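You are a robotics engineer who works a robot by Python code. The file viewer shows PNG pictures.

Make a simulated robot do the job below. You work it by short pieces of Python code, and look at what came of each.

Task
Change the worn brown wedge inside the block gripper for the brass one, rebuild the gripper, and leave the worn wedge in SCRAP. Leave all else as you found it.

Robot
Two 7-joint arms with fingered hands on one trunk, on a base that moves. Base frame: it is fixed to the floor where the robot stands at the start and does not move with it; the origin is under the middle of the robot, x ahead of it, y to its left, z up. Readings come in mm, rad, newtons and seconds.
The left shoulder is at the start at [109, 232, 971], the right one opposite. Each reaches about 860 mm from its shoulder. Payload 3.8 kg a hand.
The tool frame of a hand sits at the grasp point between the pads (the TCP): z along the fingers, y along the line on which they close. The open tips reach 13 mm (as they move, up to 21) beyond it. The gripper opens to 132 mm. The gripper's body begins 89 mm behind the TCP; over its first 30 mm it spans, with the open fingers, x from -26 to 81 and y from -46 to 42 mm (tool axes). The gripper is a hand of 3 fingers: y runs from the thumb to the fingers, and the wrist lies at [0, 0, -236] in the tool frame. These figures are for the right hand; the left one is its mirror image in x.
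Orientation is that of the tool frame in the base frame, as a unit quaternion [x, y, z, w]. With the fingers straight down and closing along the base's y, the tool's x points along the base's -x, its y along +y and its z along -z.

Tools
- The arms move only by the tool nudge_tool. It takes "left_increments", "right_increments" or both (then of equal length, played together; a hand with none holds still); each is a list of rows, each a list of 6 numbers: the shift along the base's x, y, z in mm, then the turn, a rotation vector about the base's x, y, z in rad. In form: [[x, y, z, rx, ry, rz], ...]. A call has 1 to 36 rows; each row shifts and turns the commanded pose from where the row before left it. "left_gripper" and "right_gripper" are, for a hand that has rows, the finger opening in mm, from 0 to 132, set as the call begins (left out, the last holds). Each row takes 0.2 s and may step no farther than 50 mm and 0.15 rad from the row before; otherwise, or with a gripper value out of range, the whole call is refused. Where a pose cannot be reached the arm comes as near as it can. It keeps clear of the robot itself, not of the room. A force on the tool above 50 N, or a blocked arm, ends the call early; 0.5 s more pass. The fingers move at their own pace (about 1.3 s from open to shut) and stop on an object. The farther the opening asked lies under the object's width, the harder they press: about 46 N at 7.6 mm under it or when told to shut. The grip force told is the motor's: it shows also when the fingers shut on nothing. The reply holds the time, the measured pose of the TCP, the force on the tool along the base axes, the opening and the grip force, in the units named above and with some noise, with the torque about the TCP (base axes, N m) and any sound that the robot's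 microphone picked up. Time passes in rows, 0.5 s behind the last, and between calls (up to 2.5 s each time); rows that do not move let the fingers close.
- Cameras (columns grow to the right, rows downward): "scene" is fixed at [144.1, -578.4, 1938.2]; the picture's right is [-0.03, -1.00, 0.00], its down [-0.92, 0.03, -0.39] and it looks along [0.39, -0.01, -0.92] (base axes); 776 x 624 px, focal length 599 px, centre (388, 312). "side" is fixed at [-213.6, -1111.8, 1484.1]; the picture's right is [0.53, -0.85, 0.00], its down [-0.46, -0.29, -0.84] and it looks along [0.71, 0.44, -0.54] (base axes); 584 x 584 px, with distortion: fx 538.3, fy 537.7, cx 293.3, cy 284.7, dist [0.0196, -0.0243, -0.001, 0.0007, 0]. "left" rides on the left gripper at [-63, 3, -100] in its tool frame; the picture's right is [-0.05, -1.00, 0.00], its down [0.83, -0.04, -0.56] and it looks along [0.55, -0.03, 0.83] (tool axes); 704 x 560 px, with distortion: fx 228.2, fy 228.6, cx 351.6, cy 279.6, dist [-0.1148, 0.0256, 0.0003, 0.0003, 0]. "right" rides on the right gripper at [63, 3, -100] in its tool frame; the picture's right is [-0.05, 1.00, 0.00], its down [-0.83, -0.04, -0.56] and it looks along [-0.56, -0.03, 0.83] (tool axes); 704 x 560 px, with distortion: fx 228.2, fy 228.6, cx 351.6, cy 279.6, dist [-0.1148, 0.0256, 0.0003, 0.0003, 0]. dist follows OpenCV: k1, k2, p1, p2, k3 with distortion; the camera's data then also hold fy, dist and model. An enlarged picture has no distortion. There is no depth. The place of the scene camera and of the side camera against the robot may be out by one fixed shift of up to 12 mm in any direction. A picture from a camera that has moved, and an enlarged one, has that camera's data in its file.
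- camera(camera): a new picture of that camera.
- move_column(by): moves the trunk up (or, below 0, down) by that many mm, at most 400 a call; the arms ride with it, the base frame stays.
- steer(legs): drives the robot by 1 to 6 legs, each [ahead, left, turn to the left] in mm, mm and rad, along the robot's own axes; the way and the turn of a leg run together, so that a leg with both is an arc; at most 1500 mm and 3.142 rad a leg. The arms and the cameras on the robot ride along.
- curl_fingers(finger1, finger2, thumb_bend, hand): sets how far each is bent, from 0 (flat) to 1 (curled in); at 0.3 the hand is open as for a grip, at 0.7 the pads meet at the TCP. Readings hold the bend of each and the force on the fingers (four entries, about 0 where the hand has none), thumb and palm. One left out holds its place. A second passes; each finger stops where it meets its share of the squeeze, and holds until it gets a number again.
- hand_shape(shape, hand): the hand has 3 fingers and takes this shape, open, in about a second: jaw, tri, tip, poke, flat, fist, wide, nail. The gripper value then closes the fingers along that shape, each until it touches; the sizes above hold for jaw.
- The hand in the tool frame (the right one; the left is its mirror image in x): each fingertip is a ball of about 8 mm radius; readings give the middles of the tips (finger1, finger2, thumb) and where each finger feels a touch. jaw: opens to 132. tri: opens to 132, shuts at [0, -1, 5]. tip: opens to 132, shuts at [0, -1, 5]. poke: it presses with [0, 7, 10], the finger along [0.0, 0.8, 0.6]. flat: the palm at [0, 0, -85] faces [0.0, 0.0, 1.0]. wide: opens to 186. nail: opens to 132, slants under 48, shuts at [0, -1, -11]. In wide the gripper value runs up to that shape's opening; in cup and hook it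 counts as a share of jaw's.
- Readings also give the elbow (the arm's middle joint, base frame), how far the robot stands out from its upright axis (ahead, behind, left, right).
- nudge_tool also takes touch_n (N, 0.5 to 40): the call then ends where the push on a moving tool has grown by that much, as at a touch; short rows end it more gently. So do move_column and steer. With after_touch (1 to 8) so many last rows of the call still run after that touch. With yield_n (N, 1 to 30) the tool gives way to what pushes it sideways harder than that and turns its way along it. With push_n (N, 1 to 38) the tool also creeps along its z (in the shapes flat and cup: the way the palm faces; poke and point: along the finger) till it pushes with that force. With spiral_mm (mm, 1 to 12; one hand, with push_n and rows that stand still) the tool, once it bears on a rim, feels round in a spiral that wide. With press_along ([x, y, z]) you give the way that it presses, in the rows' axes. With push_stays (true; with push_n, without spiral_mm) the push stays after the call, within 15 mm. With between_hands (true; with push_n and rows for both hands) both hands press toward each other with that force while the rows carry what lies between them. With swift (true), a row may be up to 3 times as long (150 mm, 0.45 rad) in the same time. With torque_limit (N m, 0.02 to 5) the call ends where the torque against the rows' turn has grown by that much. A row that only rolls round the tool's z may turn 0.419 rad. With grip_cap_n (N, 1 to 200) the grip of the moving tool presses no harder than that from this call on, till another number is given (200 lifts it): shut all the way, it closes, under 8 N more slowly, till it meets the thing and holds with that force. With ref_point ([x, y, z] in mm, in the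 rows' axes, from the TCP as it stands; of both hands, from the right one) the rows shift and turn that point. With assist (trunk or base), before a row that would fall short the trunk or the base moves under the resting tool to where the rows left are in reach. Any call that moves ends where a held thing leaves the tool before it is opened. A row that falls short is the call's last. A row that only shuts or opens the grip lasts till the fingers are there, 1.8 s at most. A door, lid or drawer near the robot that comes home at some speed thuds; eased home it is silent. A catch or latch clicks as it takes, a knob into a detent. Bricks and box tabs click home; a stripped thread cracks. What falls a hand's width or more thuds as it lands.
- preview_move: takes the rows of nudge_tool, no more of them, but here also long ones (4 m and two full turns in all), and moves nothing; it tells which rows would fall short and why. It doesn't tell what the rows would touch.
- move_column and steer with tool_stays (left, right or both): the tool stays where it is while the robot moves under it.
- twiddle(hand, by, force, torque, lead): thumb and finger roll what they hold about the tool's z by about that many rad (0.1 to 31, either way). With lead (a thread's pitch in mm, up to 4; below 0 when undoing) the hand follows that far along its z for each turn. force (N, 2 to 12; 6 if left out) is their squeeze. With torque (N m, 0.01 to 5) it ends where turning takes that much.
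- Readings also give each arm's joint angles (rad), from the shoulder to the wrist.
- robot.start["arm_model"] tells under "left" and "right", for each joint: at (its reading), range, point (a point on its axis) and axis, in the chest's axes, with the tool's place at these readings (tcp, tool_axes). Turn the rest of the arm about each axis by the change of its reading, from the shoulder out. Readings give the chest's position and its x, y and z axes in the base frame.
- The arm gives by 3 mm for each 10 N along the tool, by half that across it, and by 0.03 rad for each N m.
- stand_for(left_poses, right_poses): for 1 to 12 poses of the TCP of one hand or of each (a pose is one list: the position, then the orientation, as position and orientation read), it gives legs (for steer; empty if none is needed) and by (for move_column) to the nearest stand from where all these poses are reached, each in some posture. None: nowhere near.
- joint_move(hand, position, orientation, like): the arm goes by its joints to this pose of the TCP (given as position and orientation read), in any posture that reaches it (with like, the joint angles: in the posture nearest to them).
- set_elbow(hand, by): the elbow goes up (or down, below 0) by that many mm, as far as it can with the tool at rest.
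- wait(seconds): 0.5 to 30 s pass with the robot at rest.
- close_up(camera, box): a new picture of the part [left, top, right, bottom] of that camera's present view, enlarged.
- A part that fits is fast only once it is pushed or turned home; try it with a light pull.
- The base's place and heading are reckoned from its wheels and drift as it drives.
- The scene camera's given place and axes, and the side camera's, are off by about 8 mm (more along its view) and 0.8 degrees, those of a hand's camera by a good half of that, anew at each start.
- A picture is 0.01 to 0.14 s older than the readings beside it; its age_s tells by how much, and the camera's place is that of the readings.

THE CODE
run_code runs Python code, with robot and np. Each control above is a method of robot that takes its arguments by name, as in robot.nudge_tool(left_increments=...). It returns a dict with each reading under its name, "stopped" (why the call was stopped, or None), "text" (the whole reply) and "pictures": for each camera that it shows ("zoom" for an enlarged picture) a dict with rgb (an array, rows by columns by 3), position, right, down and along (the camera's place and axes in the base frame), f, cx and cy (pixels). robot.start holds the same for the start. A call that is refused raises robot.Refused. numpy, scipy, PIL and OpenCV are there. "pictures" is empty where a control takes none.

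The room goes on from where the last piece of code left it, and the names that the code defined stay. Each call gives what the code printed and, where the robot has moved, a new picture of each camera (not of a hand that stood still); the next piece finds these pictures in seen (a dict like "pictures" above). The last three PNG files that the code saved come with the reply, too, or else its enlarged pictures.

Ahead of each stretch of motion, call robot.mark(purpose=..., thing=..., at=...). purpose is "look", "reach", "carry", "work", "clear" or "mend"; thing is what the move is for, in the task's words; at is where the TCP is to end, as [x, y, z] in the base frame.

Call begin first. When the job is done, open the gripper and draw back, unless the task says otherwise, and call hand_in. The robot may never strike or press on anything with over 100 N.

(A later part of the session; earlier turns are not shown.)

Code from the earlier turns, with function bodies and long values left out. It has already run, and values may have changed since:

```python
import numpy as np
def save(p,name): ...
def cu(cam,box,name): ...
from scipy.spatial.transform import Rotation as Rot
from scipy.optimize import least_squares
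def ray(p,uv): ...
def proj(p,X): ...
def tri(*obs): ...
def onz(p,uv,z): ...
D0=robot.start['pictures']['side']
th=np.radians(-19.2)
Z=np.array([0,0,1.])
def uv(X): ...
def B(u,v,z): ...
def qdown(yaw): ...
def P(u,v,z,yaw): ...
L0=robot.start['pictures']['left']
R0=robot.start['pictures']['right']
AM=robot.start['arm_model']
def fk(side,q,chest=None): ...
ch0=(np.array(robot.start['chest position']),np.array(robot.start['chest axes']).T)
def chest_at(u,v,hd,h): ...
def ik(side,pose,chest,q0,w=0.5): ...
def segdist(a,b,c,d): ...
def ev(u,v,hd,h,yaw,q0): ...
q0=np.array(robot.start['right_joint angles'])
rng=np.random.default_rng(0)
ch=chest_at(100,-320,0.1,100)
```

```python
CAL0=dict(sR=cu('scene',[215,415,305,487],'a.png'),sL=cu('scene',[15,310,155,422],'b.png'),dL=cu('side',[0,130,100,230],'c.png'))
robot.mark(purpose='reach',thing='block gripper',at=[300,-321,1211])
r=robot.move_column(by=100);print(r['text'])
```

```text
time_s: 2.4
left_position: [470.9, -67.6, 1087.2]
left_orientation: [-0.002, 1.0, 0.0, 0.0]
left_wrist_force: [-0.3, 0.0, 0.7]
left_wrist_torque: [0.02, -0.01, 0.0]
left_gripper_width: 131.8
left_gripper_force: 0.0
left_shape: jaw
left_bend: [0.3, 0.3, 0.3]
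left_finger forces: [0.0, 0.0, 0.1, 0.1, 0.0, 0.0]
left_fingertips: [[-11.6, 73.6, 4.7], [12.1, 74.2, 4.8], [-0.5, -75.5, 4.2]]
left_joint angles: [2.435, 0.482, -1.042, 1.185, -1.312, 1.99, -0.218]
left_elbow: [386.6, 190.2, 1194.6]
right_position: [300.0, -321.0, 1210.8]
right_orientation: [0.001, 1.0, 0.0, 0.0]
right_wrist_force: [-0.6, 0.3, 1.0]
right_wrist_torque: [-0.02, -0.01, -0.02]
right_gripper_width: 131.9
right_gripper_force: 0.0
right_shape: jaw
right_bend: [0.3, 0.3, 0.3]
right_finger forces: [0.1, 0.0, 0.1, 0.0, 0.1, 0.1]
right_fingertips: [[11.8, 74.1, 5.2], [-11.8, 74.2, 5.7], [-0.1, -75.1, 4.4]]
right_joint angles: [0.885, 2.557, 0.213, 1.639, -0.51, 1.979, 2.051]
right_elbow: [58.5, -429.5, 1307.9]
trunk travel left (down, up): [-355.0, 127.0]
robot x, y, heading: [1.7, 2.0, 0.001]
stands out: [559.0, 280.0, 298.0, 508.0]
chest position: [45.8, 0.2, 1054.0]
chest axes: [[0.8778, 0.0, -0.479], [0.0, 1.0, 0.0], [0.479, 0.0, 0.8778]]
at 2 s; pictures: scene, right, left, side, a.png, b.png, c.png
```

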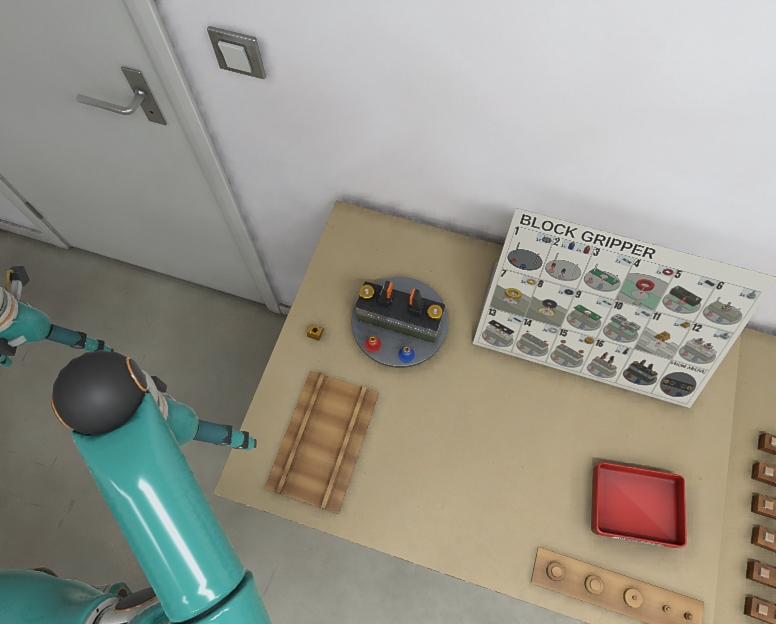

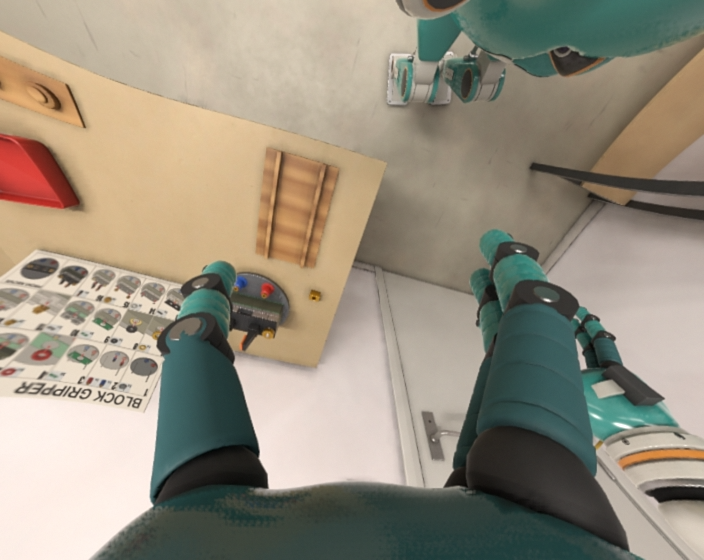

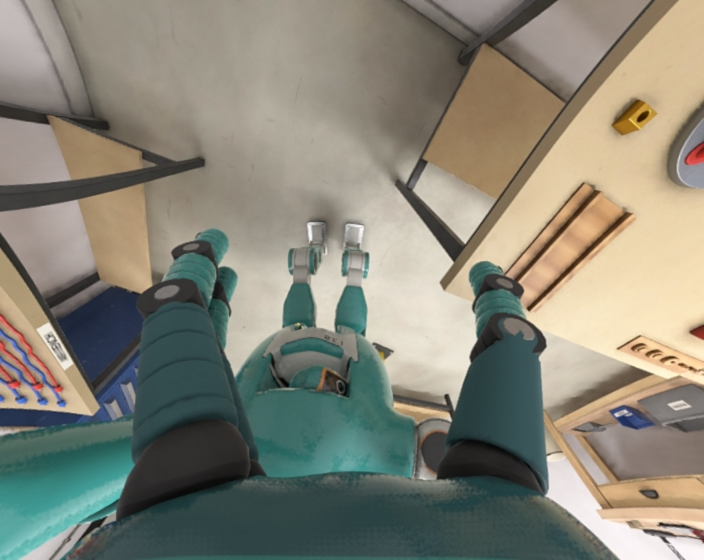

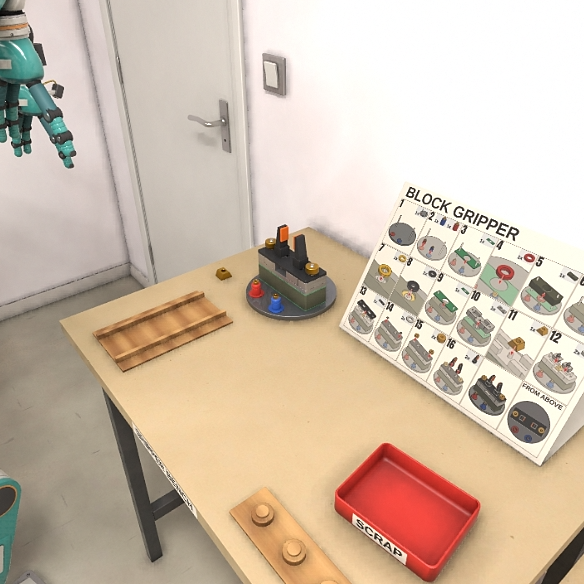

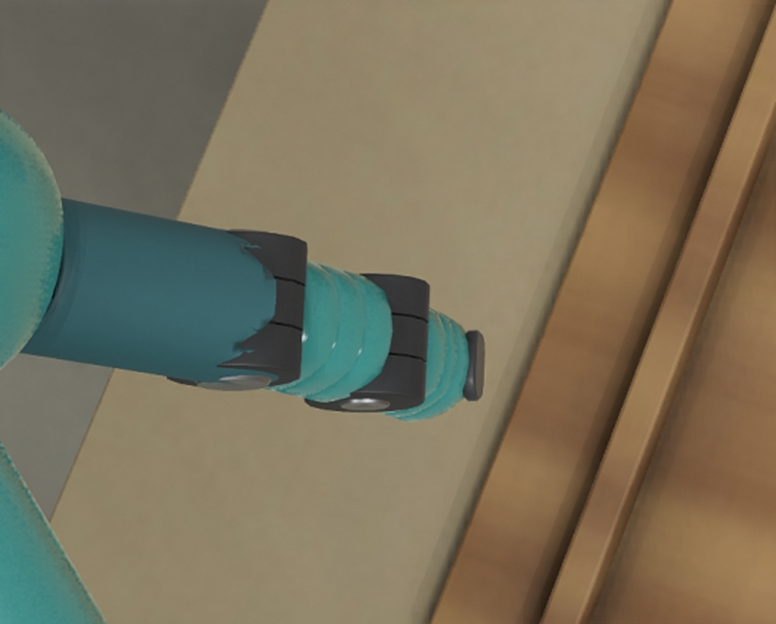

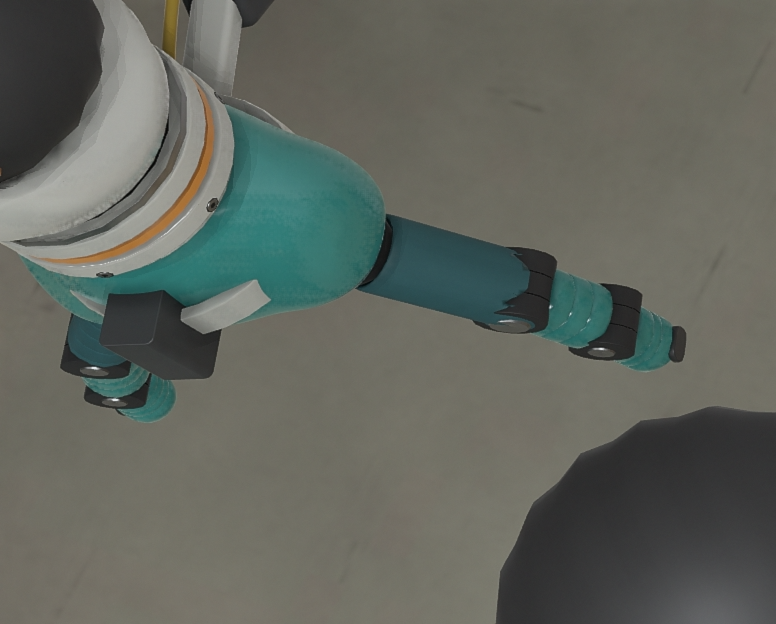

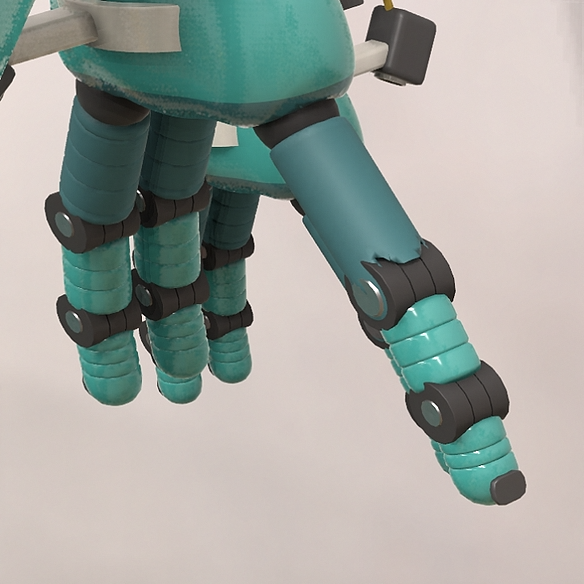

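```python
def chest_at(u,v,hd,h=100):
    Rz=Rot.from_euler('z',hd).as_matrix()
    return B(u,v,0)+Rz@np.array([45.8,0,1054]),Rz@Rot.from_euler('y',0.4995).as_matrix()
YB=th+np.pi
def ev(u,v,hd,yaw=YB):
    ch=chest_at(u,v,hd);print('stand',u,v,hd,'base',B(u,v,0));q0=np.array([2.3,1.1,-1.8,1.4,-1.2,1.7,0.8])
    for n,p in dict(nutL=P(748,-327,940,yaw),nutR=P(748,-455,940,yaw),top=P(748,-391,1070,yaw),rack=P(550,-330,865,yaw),wedge=P(678,-243,860,yaw-np.pi/2),wedge2=P(678,-243,860,yaw+np.pi/2),scrap=P(545,-850,900,yaw),park=P(600,-550,860,yaw),peg=P(397,-980,865,yaw)).items():
        q,e=ik('right',np.array(p),ch,q0);_,_,pts=fk('right',q,ch)
        dd=min(segdist(pts[1],pts[3],D0['position'],np.array(p[:3])),segdist(pts[3],pts[5],D0['position'],np.array(p[:3])))
        print('  ',n,np.round(q,2).tolist(),round(e,1),'elbow',uv(pts[3]),'los',round(dd))
ev(110,-300,0.0);ev(110,-230,-0.1);ev(120,-260,-0.33);ev(100,-380,0.1)
```

```text
stand 110 -300 0.0 base [   5.2 -319.5    0. ]
   nutL [2.27, 1.17, -1.57, 1.39, -1.26, 1.59, 1.04] 0.0 elbow [ 572.3 -568.6 1162.8] los 45
   nutR [2.18, 1.48, -1.51, 1.53, -1.3, 1.62, 0.86] 0.0 elbow [ 533.6 -662.1 1152.5] los 35
   top [2.51, 1.25, -1.62, 1.23, -1.17, 1.84, 0.86] 0.0 elbow [ 543.  -589.1 1216.1] los 41
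   rack [2.1, 1.34, -1.43, 2.25, -1.38, 1.44, 1.7] 0.0 elbow [ 558.7 -626.9 1135.7] los 43
   wedge [2.27, 1.01, -1.71, 1.6, -1.27, 1.34, 2.91] 0.0 elbow [ 583.4 -520.5 1155. ] los 63
   wedge2 [2.16, 1.02, -1.54, 1.6, -1.35, 1.44, -0.21] 0.0 elbow [ 589.1 -526.6 1129.7] los 46
   scrap [1.36, 2.5, -1.48, 1.69, -0.94, 1.2, -0.22] 0.0 elbow [ 274.  -764.4 1229.3] los 140
   park [0.92, 2.08, -0.53, 2.17, -1.23, 1.24, 0.91] 0.0 elbow [ 403.5 -758.  1183.2] los 65
   peg [-0.1, 2.36, -1.66, 1.49, 0.76, 1.08, -1.77] 0.0 elbow [ 431.3 -708.8 1222.5] los 95
stand 110 -230 -0.1 base [  28.2 -253.4    0. ]
   nutL [2.26, 1.17, -1.57, 1.37, -1.26, 1.59, 0.91] 0.0 elbow [ 543.1 -544.3 1162.1] los 63
   nutR [2.19, 1.44, -1.53, 1.43, -1.3, 1.62, 0.7] 0.0 elbow [ 502.3 -623.8 1152.4] los 79
   top [2.51, 1.23, -1.64, 1.16, -1.18, 1.84, 0.71] 0.0 elbow [ 514.8 -555.  1216. ] los 82
   rack [2.06, 1.43, -1.4, 2.27, -1.38, 1.45, 1.53] 0.0 elbow [ 508.2 -624.4 1132.7] los 48
   wedge [2.24, 1.05, -1.67, 1.64, -1.3, 1.37, 2.82] 0.0 elbow [ 557.3 -511.4 1149.3] los 75
   wedge2 [2.15, 1.06, -1.54, 1.64, -1.36, 1.44, -0.31] 0.0 elbow [ 561.  -516.1 1129.8] los 60
   scrap [1.21, 2.32, -1.35, 1.41, -0.87, 1.25, -0.4] 0.0 elbow [ 288.1 -717.4 1212.7] los 144
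   park [0.84, 2.05, -0.47, 2.04, -1.23, 1.27, 0.71] 0.0 elbow [ 363.9 -715.6 1175.2] los 104
   peg [0.06, 2.23, -1.57, 1.11, 0.48, 1.15, -1.52] 0.0 elbow [ 369.4 -698.7 1198.7] los 95
stand 120 -260 -0.33 base [  27.8 -285.     0. ]
   nutL [2.33, 0.7, -1.6, 1.02, -1.2, 1.58, 0.8] 0.0 elbow [ 521.2 -521.4 1162.1] los 86
   nutR [2.28, 1.0, -1.6, 1.19, -1.24, 1.59, 0.66] 0.0 elbow [ 496.6 -616.3 1162.1] los 91
   top [2.53, 0.75, -1.68, 0.8, -1.09, 1.81, 0.58] 0.0 elbow [ 495.  -526.9 1222.7] los 113
   rack [2.2, 1.0, -1.49, 2.04, -1.37, 1.41, 1.5] 0.0 elbow [ 500.1 -621.9 1142.6] los 44
   wedge [2.32, 0.61, -1.7, 1.31, -1.2, 1.36, 2.69] 0.0 elbow [ 526.2 -495.1 1149.4] los 83
   wedge2 [2.24, 0.61, -1.56, 1.31, -1.31, 1.44, -0.42] 0.0 elbow [ 531.1 -501.6 1127.6] los 64
   scrap [0.79, 2.08, -0.56, 1.47, -1.08, 1.38, -0.12] 0.0 elbow [ 255.3 -789.3 1178.6] los 126
   park [1.97, 1.54, -1.41, 1.97, -1.39, 1.46, 0.88] 0.0 elbow [ 388.1 -759.  1125.2] los 42
   peg [1.04, 2.27, -1.36, 1.35, -0.73, 1.13, -0.74] 0.0 elbow [ 204.3 -778.4 1209. ] los 95
stand 100 -380 0.1 base [ -30.5 -391.7    0. ]
   nutL [2.27, 1.1, -1.59, 1.3, -1.25, 1.59, 1.11] 0.0 elbow [ 589.5 -580.2 1162.6] los 32
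   nutR [2.19, 1.45, -1.51, 1.53, -1.29, 1.62, 0.99] 0.0 elbow [ 562.1 -688.2 1154. ] los 19
   top [2.52, 1.2, -1.64, 1.18, -1.16, 1.83, 0.96] 0.0 elbow [ 562.2 -608.2 1218.3] los 22
   rack [2.14, 1.23, -1.47, 2.14, -1.38, 1.43, 1.8] 0.0 elbow [ 589.1 -624.1 1138.6] los 25
   wedge [2.29, 0.92, -1.76, 1.45, -1.21, 1.33, 2.93] 0.0 elbow [ 591.  -522.5 1157. ] los 48
   wedge2 [2.17, 0.93, -1.56, 1.45, -1.34, 1.44, -0.17] 0.0 elbow [ 599.  -529.7 1127.5] los 30
   scrap [1.74, 2.57, -1.57, 1.87, -1.18, 1.41, 0.1] 13.7 elbow [ 271.3 -851.3 1185.1] los 109
   park [0.57, 2.03, -0.12, 2.2, -1.25, 1.28, 1.14] 0.0 elbow [ 454.1 -799.6 1172.7] los 41
   peg [-0.22, 2.46, -1.69, 1.8, 0.94, 1.05, -1.96] 0.0 elbow [ 475.9 -723.4 1233. ] los 95
at 2 s; pictures: none, as the robot has not moved
```

```python
def rows_to(p0,q0,p1,q1,step=40,astep=0.12,n=None,ease=True):
    d=np.array(p1,float)-np.array(p0,float);rv=(Rot.from_quat(q1)*Rot.from_quat(q0).inv()).as_rotvec()
    if n is None: n=max(1,int(np.ceil(max(np.linalg.norm(d)/step,np.linalg.norm(rv)/astep))))
    return [list(np.r_[d/n,rv/n]) for i in range(n)]
stand=(150,-260,-0.30)
ev(*stand)
Rs=Rot.from_euler('z',stand[2]);ts=B(stand[0],stand[1],0)
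tcpL=B(520,-100,1000);g=B(748,-391,1000)-tcpL;g/=np.linalg.norm(g)
tilt=np.radians(22)
zl=-Z*np.cos(tilt)+g*np.sin(tilt);xl=g*np.cos(tilt)+Z*np.sin(tilt);yl=np.cross(zl,xl)
RL=Rot.from_matrix(np.stack([xl,yl,zl],1))
pl=Rs.inv().apply(tcpL-ts);ql=(Rs.inv()*RL).as_quat();print(pl,ql)
q,e=ik('left',np.r_[pl,ql],chest_at(0,0,0),np.array(r['left_joint angles']));print(np.round(q,2).tolist(),e,fk('left',q,chest_at(0,0,0))[2][3])
rowsL=rows_to(r['left_position'],r['left_orientation'],pl,ql,astep=0.14)
print(len(rowsL),rowsL[0]);print(robot.preview_move(left_increments=rowsL)['text'])
```

```text
stand 150 -260 -0.3 base [  56.2 -294.9    0. ]
   nutL [2.33, 0.83, -1.58, 1.27, -1.22, 1.56, 0.94] 0.0 elbow [ 550.9 -551.8 1168.9] los 62
   nutR [2.27, 1.14, -1.57, 1.41, -1.25, 1.58, 0.78] 0.0 elbow [ 517.  -644.5 1164.2] los 61
   top [2.54, 0.92, -1.63, 1.09, -1.1, 1.79, 0.75] 0.0 elbow [ 519.2 -567.5 1229.4] los 75
   rack [2.19, 1.05, -1.47, 2.17, -1.37, 1.41, 1.61] 0.0 elbow [ 533.7 -625.6 1143.5] los 46
   wedge [2.34, 0.7, -1.72, 1.5, -1.21, 1.31, 2.82] 0.0 elbow [ 558.8 -509.1 1162.3] los 77
   wedge2 [2.23, 0.7, -1.55, 1.5, -1.33, 1.43, -0.29] 0.0 elbow [ 565.9 -517.9 1132.5] los 54
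   scrap [1.24, 2.19, -1.05, 1.61, -1.07, 1.33, -0.14] 0.0 elbow [ 258.7 -784.4 1192.5] los 130
   park [1.88, 1.65, -1.32, 2.12, -1.39, 1.46, 0.93] 0.0 elbow [ 400.3 -770.7 1125.2] los 25
   peg [0.93, 2.35, -1.47, 1.41, -0.55, 1.03, -0.9] 0.0 elbow [ 241.2 -760.8 1231.9] los 95
[ 375.4  146.9 1000. ] [ 0.9 -0.4  0.2  0.1]
[2.03, 1.57, -0.87, 2.4, -1.17, 1.41, 2.04] 0.0185383110732718 [ 253.   500.9 1150.1]
16 [np.float64(-5.969536187585135), np.float64(13.407244278189372), np.float64(-5.45000000000001), np.float64(-0.02634431525528488), np.float64(0.013337264311215966), np.float64(0.13525421260200465)]
every row is in reach
left fingertips at the last pose, as now bent (base frame): [[310.0, 111.0, 990.0], [323.0, 93.0, 999.0], [437.0, 190.0, 996.0]]
at 2 s; pictures: scene, side
```

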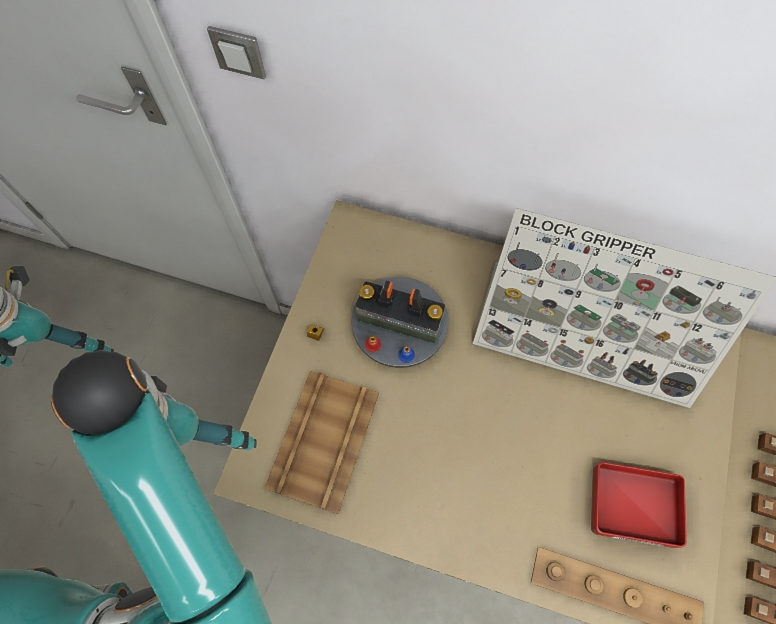

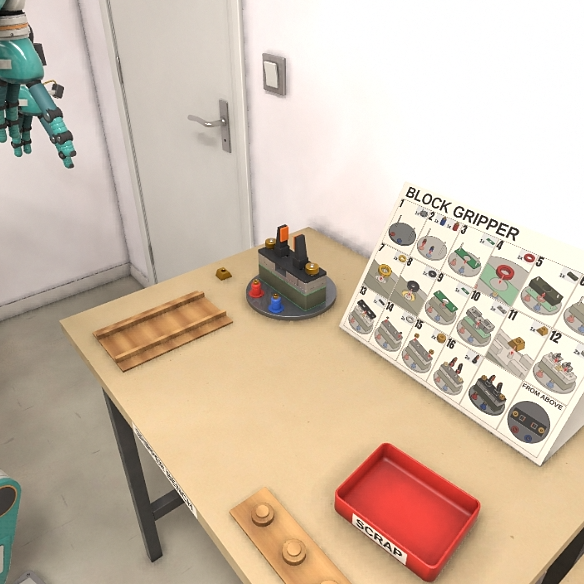

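```python
t=stand[2];A=np.array([[np.sin(t)/t,-(1-np.cos(t))/t],[(1-np.cos(t))/t,np.sin(t)/t]])
d=np.linalg.solve(A,np.array([48,-293.]));print(d)
robot.mark(purpose='reach',thing='block gripper',at=[248,-690,1211])
r=robot.steer(legs=[[float(d[0]),float(d[1]),t]]);print(r['text'])
```

```text
[  91.6 -283.6]
time_s: 9.0
left_position: [488.8, -385.4, 1087.6]
left_orientation: [0.108, 0.994, 0.0, -0.001]
left_wrist_force: [1.1, 0.3, -0.1]
left_wrist_torque: [0.01, 0.05, 0.02]
left_gripper_width: 131.8
left_gripper_force: 0.1
left_shape: jaw
left_bend: [0.3, 0.3, 0.3]
left_finger forces: [0.1, 0.0, 0.0, 0.1, 0.1, 0.0]
left_fingertips: [[-11.6, 73.6, 4.7], [12.1, 74.2, 4.8], [-0.5, -75.5, 4.2]]
left_joint angles: [2.435, 0.482, -1.042, 1.185, -1.312, 1.99, -0.218]
left_elbow: [459.4, -115.8, 1197.7]
right_position: [265.2, -596.7, 1212.0]
right_orientation: [0.109, 0.994, 0.0, 0.0]
right_wrist_force: [0.7, -0.3, 0.1]
right_wrist_torque: [0.04, -0.02, -0.01]
right_gripper_width: 131.9
right_gripper_force: 0.0
right_shape: jaw
right_bend: [0.3, 0.3, 0.3]
right_finger forces: [0.0, 0.0, 0.1, 0.1, 0.0, 0.1]
right_fingertips: [[11.8, 74.1, 5.2], [-11.8, 74.2, 5.7], [-0.1, -75.1, 4.4]]
right_joint angles: [0.887, 2.557, 0.213, 1.637, -0.51, 1.981, 2.049]
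right_elbow: [10.7, -648.9, 1309.8]
trunk travel left (down, up): [-355.0, 126.0]
robot x, y, heading: [43.8, -216.1, -0.218]
stands out: [559.0, 280.0, 298.0, 508.0]
chest position: [87.8, -226.4, 1053.8]
chest axes: [[0.857, -0.1901, -0.479], [0.2165, 0.9763, 0.0], [0.4677, -0.1037, 0.8778]]
stops so far: 1
stopped in leg 1: the robot was blocked (the scanner: something stands in the base's way); the commanded pose is now the measured one
at 9 s; pictures: scene, right, left, side
```

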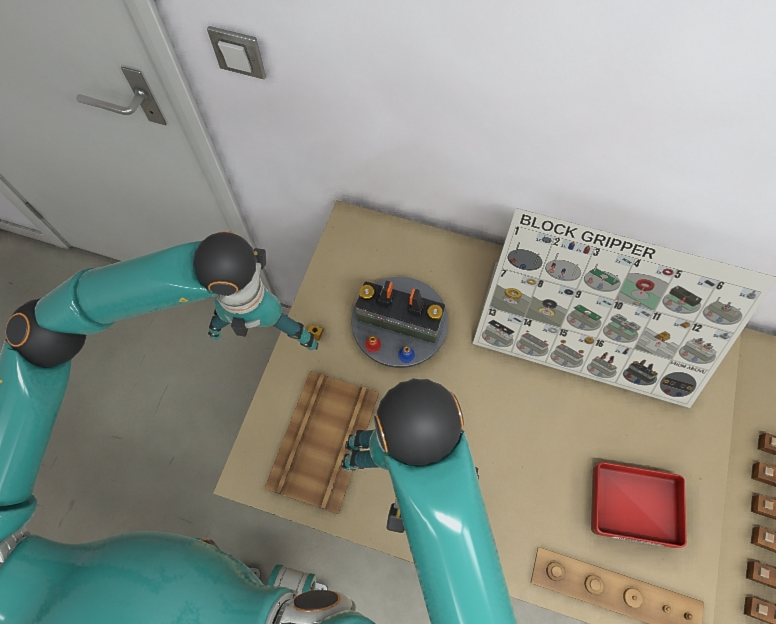

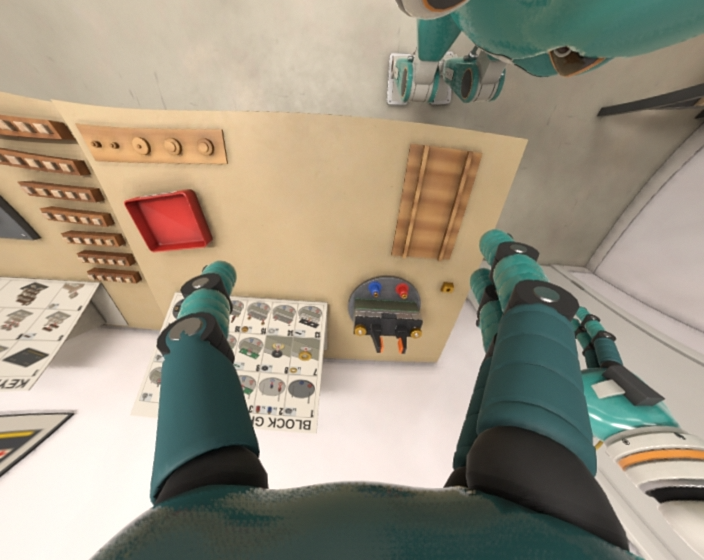

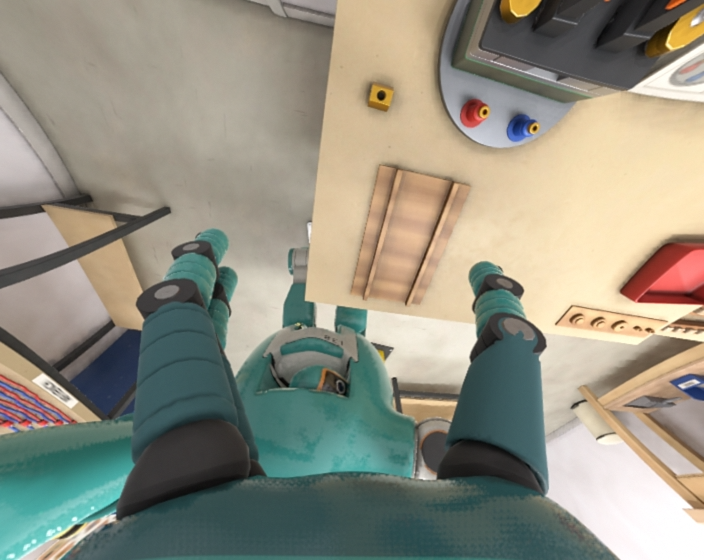

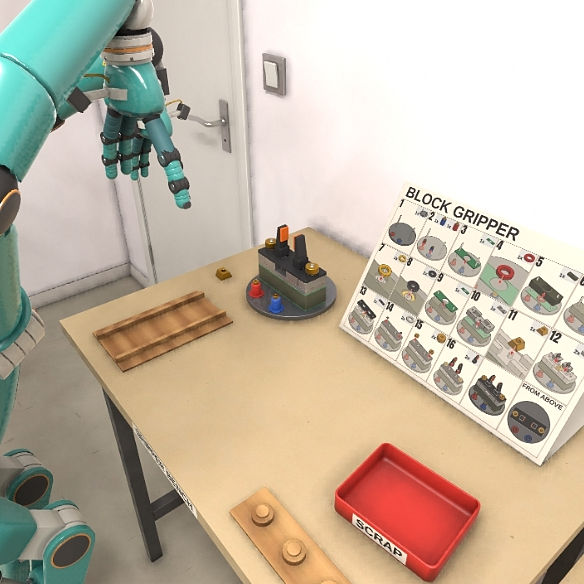

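```python
x,y,hd=r['robot x, y, heading'];su=uv(np.array([x,y,0]));print(su)
ev(su[0],su[1],hd)
CAL1=dict(r=r,dR=cu('side',[95,110,205,220],'a.png'),rG=cu('right',[325,255,465,367],'b.png'),lG=cu('left',[430,0,650,175],'c.png'))
```

```text
[ 112.4 -189.7    0. ]
stand 112.4317673766095 -189.6753744811697 -0.218 base [  43.8 -216.1    0. ]
   nutL [2.28, 1.06, -1.59, 1.27, -1.24, 1.58, 0.8] 0.0 elbow [ 519.9 -520.  1162.8] los 88
   nutR [2.22, 1.31, -1.57, 1.3, -1.28, 1.61, 0.57] 0.0 elbow [ 483.3 -592.6 1155.2] los 111
   top [2.52, 1.1, -1.68, 1.02, -1.16, 1.83, 0.57] 0.0 elbow [ 493.6 -522.1 1219.6] los 115
   rack [2.08, 1.38, -1.42, 2.22, -1.38, 1.44, 1.4] 0.0 elbow [ 471.5 -616.7 1133.6] los 49
   wedge [2.24, 0.98, -1.66, 1.58, -1.29, 1.37, 2.72] 0.0 elbow [ 531.8 -498.8 1147.3] los 84
   wedge2 [2.16, 0.98, -1.55, 1.58, -1.35, 1.44, -0.41] 0.0 elbow [ 534.8 -503.3 1130. ] los 69
   scrap [0.93, 2.13, -0.97, 1.19, -0.9, 1.35, -0.45] 0.0 elbow [ 289.6 -702.2 1184.8] los 143
   park [1.56, 1.84, -1.08, 1.95, -1.36, 1.44, 0.65] 0.0 elbow [ 347.1 -706.  1129.7] los 100
   peg [0.3, 2.11, -1.33, 0.83, 0.0, 1.24, -1.25] 0.0 elbow [ 304.2 -704.3 1170.6] los 95
at 9 s; pictures: a.png, b.png, c.png
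```

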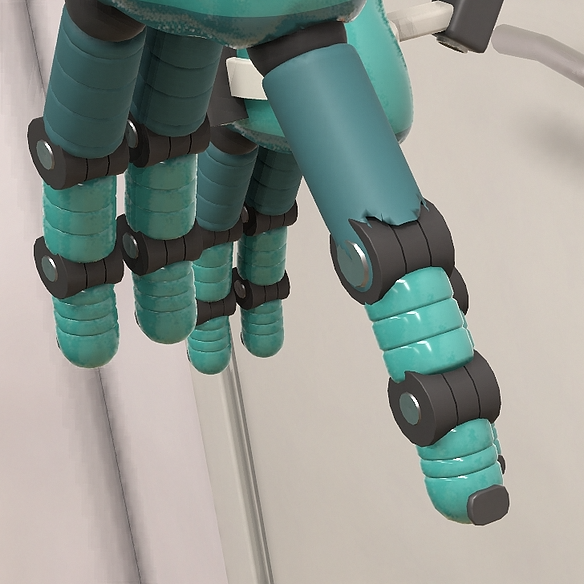

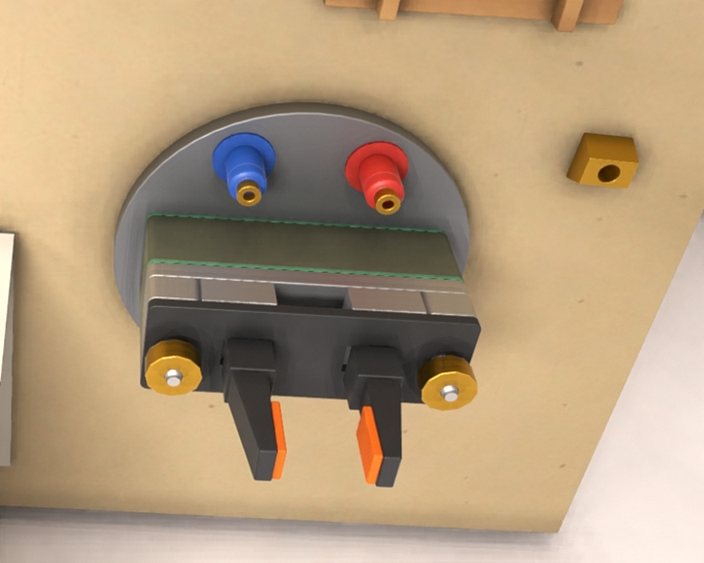

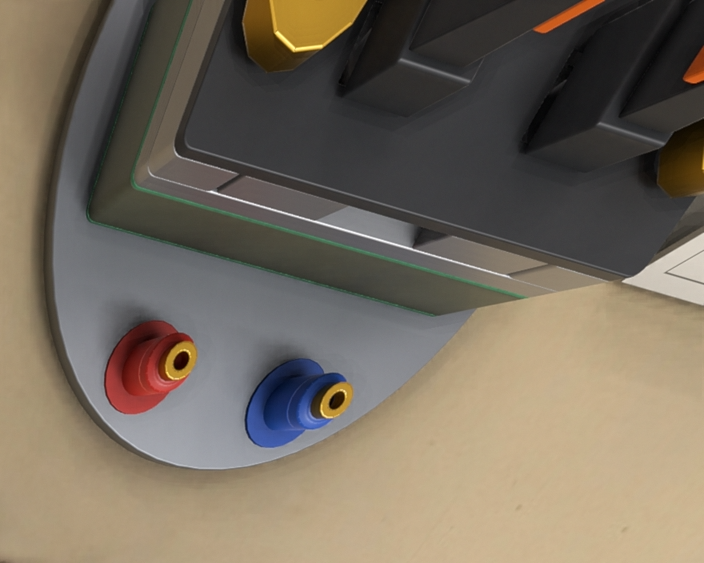

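```python
rG,lG=CAL1['rG'],CAL1['lG']
for n,a,b in [('red',(388,203),(180.5,360)),('blue',(248.5,195),(337.5,399.5))]: 
    X,e=tri((rG,a),(lG,b));print(n,X,e)
print('wedge',*tri((rG,(609,173)),(seen['left'],(382,96))))
rowsL=rows_to(r['left_position'],r['left_orientation'],tcpL,RL.as_quat(),astep=0.14)
print(len(rowsL),np.round(rowsL[0],3).tolist());print(robot.preview_move(left_increments=rowsL)['text'])
```

```text
red [ 552.7 -546.3  893.7] [0.4, 0.4]
blue [ 530.3 -609.8  892.8] [0.8, 0.8]
wedge [ 583.2 -436.4  870.5] [0.7, 0.7]
16 [-1.913, 7.497, -5.475, -0.022, 0.019, 0.13]
every row is in reach
left fingertips at the last pose, as now bent (base frame): [[386.0, -280.0, 990.0], [393.0, -301.0, 999.0], [530.0, -242.0, 996.0]]
at 9 s; pictures: scene, side
```

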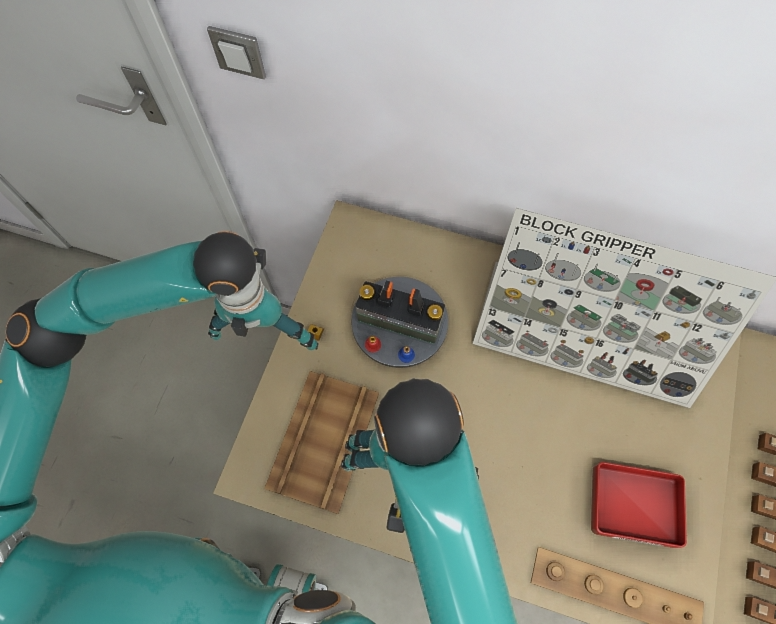

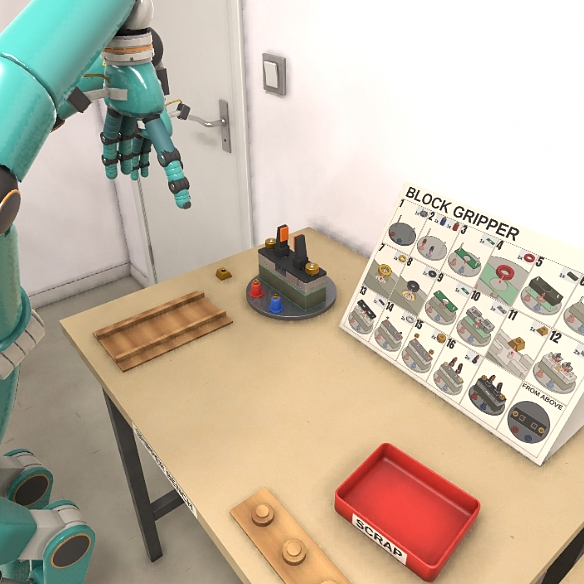

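```python
tcpL=B(537,-77,1000)
rowsL=rows_to(r['left_position'],r['left_orientation'],tcpL,RL.as_quat(),astep=0.14)
robot.mark(purpose='clear',thing='block gripper',at=tcpL.tolist())
r=robot.nudge_tool(left_increments=rowsL)
def show(r,side='right'):
    print('t',r['time_s'],'stop',r['stopped']);
    p=np.array(r[side+'_position']);R=Rot.from_quat(r[side+'_orientation']).as_matrix()
    print(' uvz',uv(p),'yaw-YB deg',round(float(np.degrees((np.arctan2(R[1,1],R[0,1])-YB+np.pi)%(2*np.pi)-np.pi)),2),'z axis(uv)',np.round(uv(R[:,2])[:2],4).tolist())
    print(' F(uvz)',uv(np.array(r[side+'_wrist_force'])),'T',r[side+'_wrist_torque'],'w',r[side+'_gripper_width'],'gf',r[side+'_gripper_force'],r[side+'_shape'])
    print(' ff',r[side+'_finger forces'],'tips',r[side+'_fingertips']);print(' q',r[side+'_joint angles'],'chest',r['chest position'])
    std=('time_s','left_','right_','trunk','robot x','stands','chest','stops so')
    for l in r['text'].split('\n'):
        if not l.startswith(std) or 'touch' in l or 'mean' in l: print('  |',l)
show(r,'left')
```

```text
t 12.7 stop None
 uvz [538.  -75.8 999.3] yaw-YB deg 38.14 z axis(uv) [0.2336, -0.2915]
 F(uvz) [-0.5  0.2  0.6] T [0.0, 0.01, -0.01] w 131.8 gf 0.0 jaw
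 ff [0.0, 0.0, 0.1, 0.0, 0.1, 0.0] tips [[-11.6, 73.6, 4.7], [12.1, 74.2, 4.8], [-0.5, -75.5, 4.2]]
 q [2.379, 1.281, -1.349, 2.154, -1.241, 1.255, 1.979] chest [87.7, -226.5, 1053.6]
  | left joints allow a turn about the tool's z of: [5.061, -1.047]
at 13 s; pictures: scene, left, side
```

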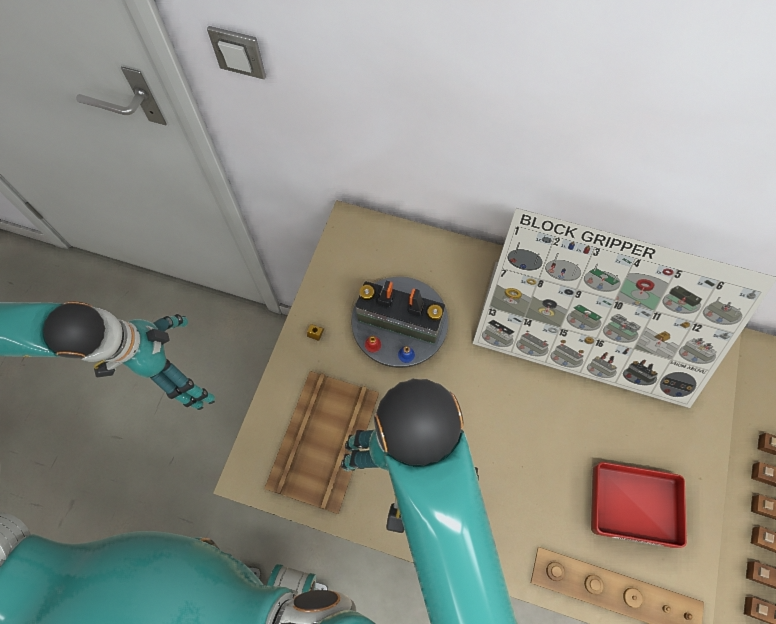

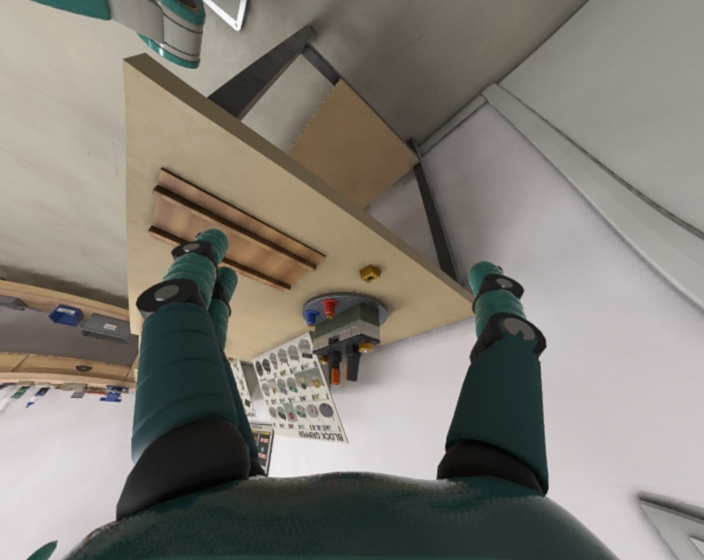

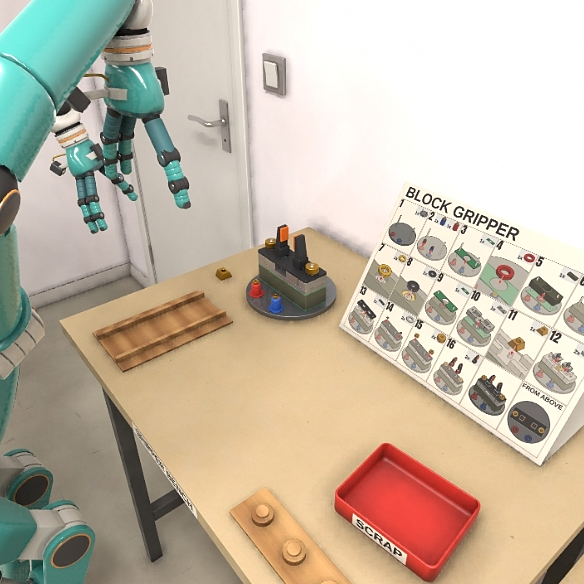

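```python
def chest(r): return np.array(r['chest position']),np.array(r['chest axes']).T
tgt=np.array(P(766,-399,1075,YB))
q,e=ik('right',tgt,chest(r),np.array([2.4,1.1,-1.7,1.1,-1.2,1.8,0.6]));print(np.round(q,2).tolist(),e)
qa=np.array(r['right_joint angles'])
for s in np.linspace(0,1,9):
    X,T,pts=fk('right',qa+(q-qa)*s,chest(r));print(uv(X),np.round(uv(T[:,2]),2).tolist(),uv(pts[3]))
qlike=q
```

```text
[2.52, 1.03, -1.71, 0.85, -1.16, 1.85, 0.47] 0.013985685959678735
[ 447.  -474.5 1211.2] [0.0, 0.0, -1.0] [ 221.5 -610.  1304.9]
[ 479.2 -538.5 1201.9] [0.07, 0.23, -0.97] [ 229.7 -662.4 1257.6]
[ 520.5 -581.4 1168.6] [0.09, 0.4, -0.91] [ 258.4 -696.1 1208.2]
[ 570.6 -593.2 1123.1] [0.06, 0.52, -0.86] [ 303.8 -708.4 1166.3]
[ 623.3 -573.3 1078.8] [-0.01, 0.56, -0.83] [ 359.  -698.7 1139.5]
[ 671.3 -530.8 1046. ] [-0.08, 0.53, -0.84] [ 414.9 -668.8 1132.4]
[ 710.5 -479.8 1030.8] [-0.13, 0.42, -0.9] [ 462.1 -622.7 1145.8]
[ 741.6 -433.3 1038.4] [-0.11, 0.24, -0.97] [ 492.5 -565.3 1176.7]
[ 766. -399. 1075.] [0.0, 0.0, -1.0] [ 500.8 -502.1 1219.3]
at 13 s; pictures: none, as the robot has not moved
```

```python
tgt=np.array(P(735,-400,1105,YB))
q,e=ik('right',tgt,chest(r),qlike);print(np.round(q,2).tolist(),e)
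for s in np.linspace(0.5,1,6):
    X,T,pts=fk('right',qa+(q-qa)*s,chest(r));print(uv(X))
robot.mark(purpose='reach',thing='right finger of the block gripper',at=tgt[:3].tolist())
r=robot.joint_move(hand='right',position=tgt[:3].tolist(),orientation=tgt[3:].tolist(),like=q.tolist());show(r)
```

```text
[2.59, 1.1, -1.7, 0.98, -1.14, 1.89, 0.55] 0.014438467094259735
[ 604.6 -568.5 1094.2]
[ 641.3 -537.2 1072.2]
[ 672.9 -498.6 1060.3]
[ 698.6 -459.5 1060.3]
[ 719.2 -425.6 1074.3]
[ 735. -400. 1105.]
t 16.7 stop None
 uvz [ 734.9 -400.5 1105.1] yaw-YB deg -0.02 z axis(uv) [0.0007, 0.0044]
 F(uvz) [ 1.  -0.3  0. ] T [0.0, -0.02, 0.0] w 131.9 gf 0.1 jaw
 ff [0.0, 0.0, 0.0, 0.0, 0.0, 0.0] tips [[11.8, 74.1, 5.2], [-11.8, 74.2, 5.7], [-0.1, -75.1, 4.4]]
 q [2.564, 1.108, -1.644, 0.988, -1.166, 1.909, 0.559] chest [87.8, -226.5, 1053.4]
at 17 s; pictures: scene, right, side
```

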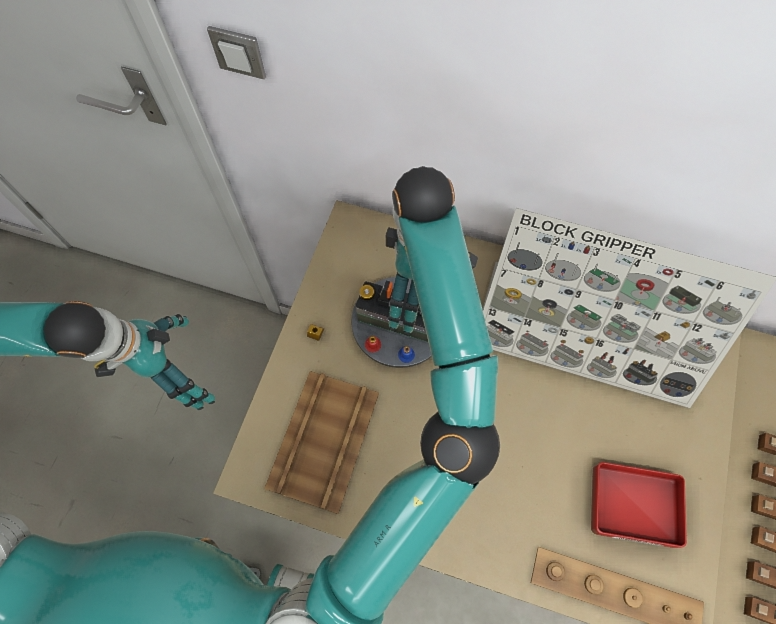

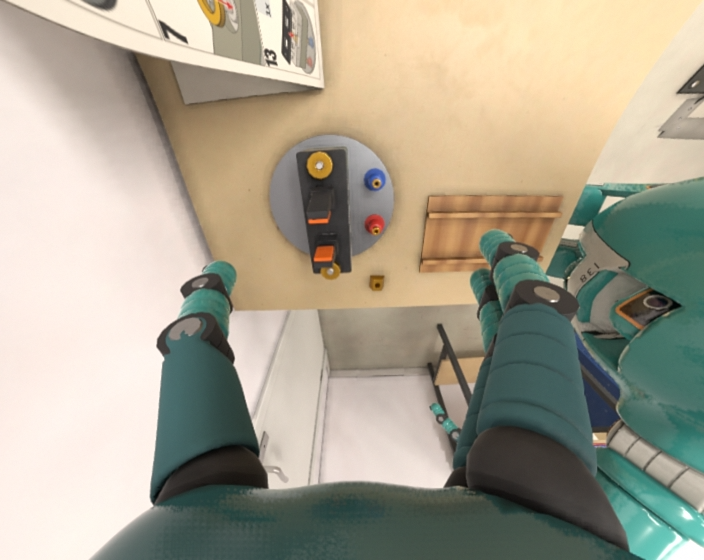

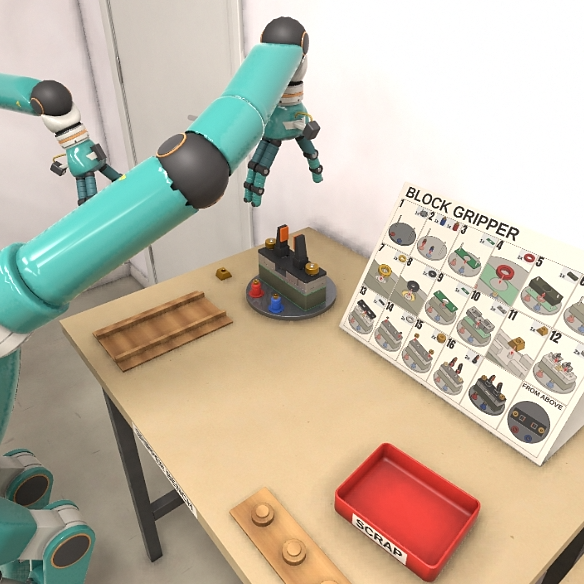

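```python
CAL2=dict(r=r,rG=cu('right',[255,135,455,295],'a.png'),dR=cu('side',[232,125,332,225],'b.png'),lG=cu('left',[285,260,435,390],'c.png'))
for k in ('rG','lG'): print({a:b for a,b in CAL2[k].items() if a!='rgb'})
print({a:b for a,b in seen['right'].items() if a!='rgb'})
```

```text
{'position': array([ 536.3, -679.9, 1206.1]), 'right': array([-0.9,  0.4,  0. ]), 'down': array([0.3, 0.8, 0.6]), 'along': array([ 0.2,  0.5, -0.8]), 'f': 749.4, 'cx': 339.7, 'cy': 509.9, 'age_s': 0.112}
{'position': array([ 449.2, -159.8, 1068. ]), 'right': array([ 0.9,  0.4, -0. ]), 'down': array([ 0.2, -0.5,  0.8]), 'along': array([ 0.3, -0.8, -0.6]), 'f': 953.4, 'cx': 314.5, 'cy': 83.2, 'age_s': 0.11}
{'position': array([ 536.3, -679.9, 1206.1]), 'right': array([-0.9,  0.4,  0. ]), 'down': array([0.3, 0.8, 0.6]), 'along': array([ 0.2,  0.5, -0.8]), 'f': 228.2, 'cx': 351.6, 'cy': 279.6, 'fy': 228.6, 'dist': array([-0.1,  0. ,  0. ,  0. ,  0. ]), 'model': 'radial', 'age_s': 0.112}
at 17 s; pictures: a.png, b.png, c.png
```

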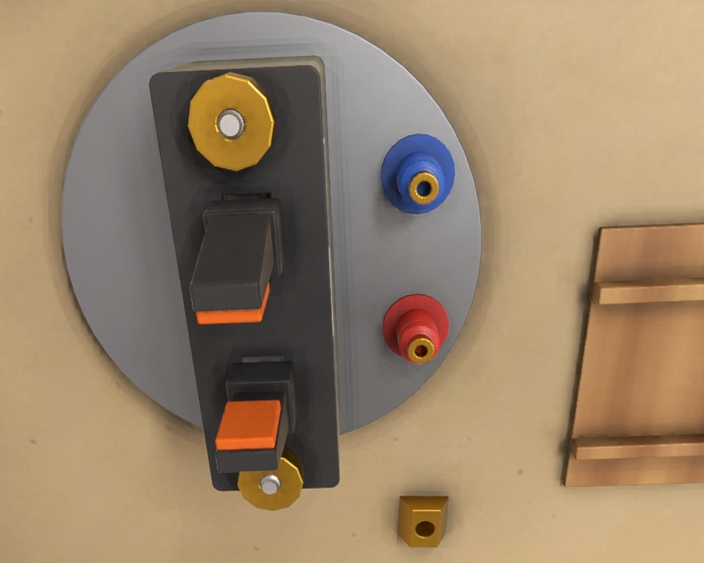

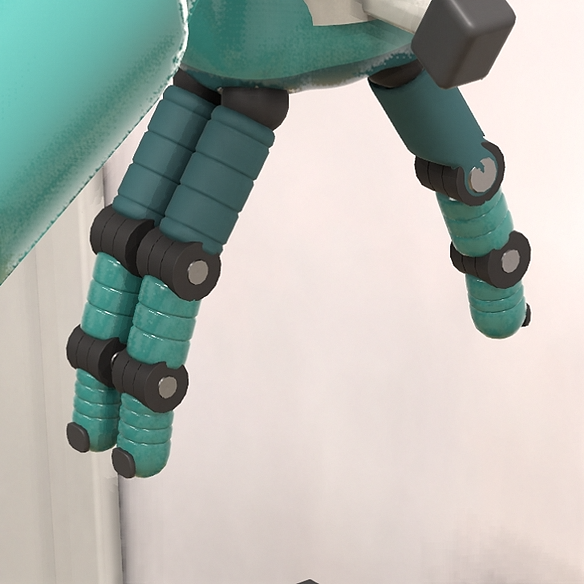

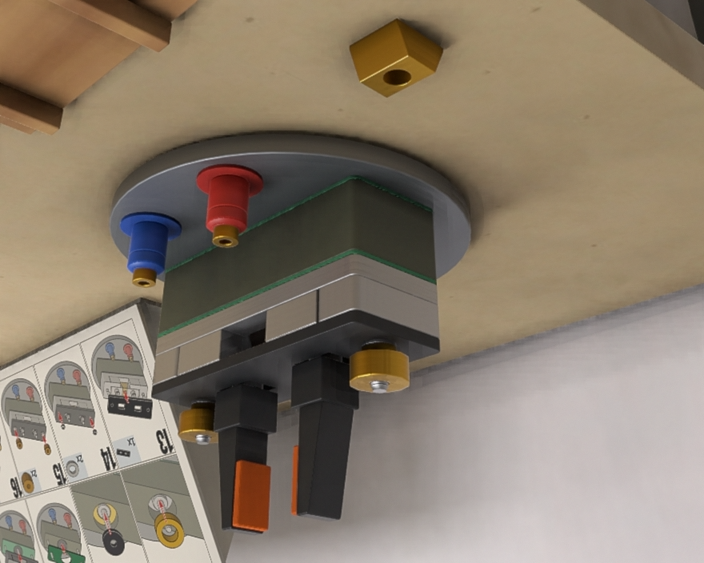

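```python
CAL2['rT']=cu('right',[170,230,290,326],'a.png');CAL2['rF']=cu('right',[440,215,560,311],'b.png');CAL2['rR']=cu('right',[405,170,585,314],'c.png')
```

```text
at 17 s; pictures: a.png, b.png, c.png
```

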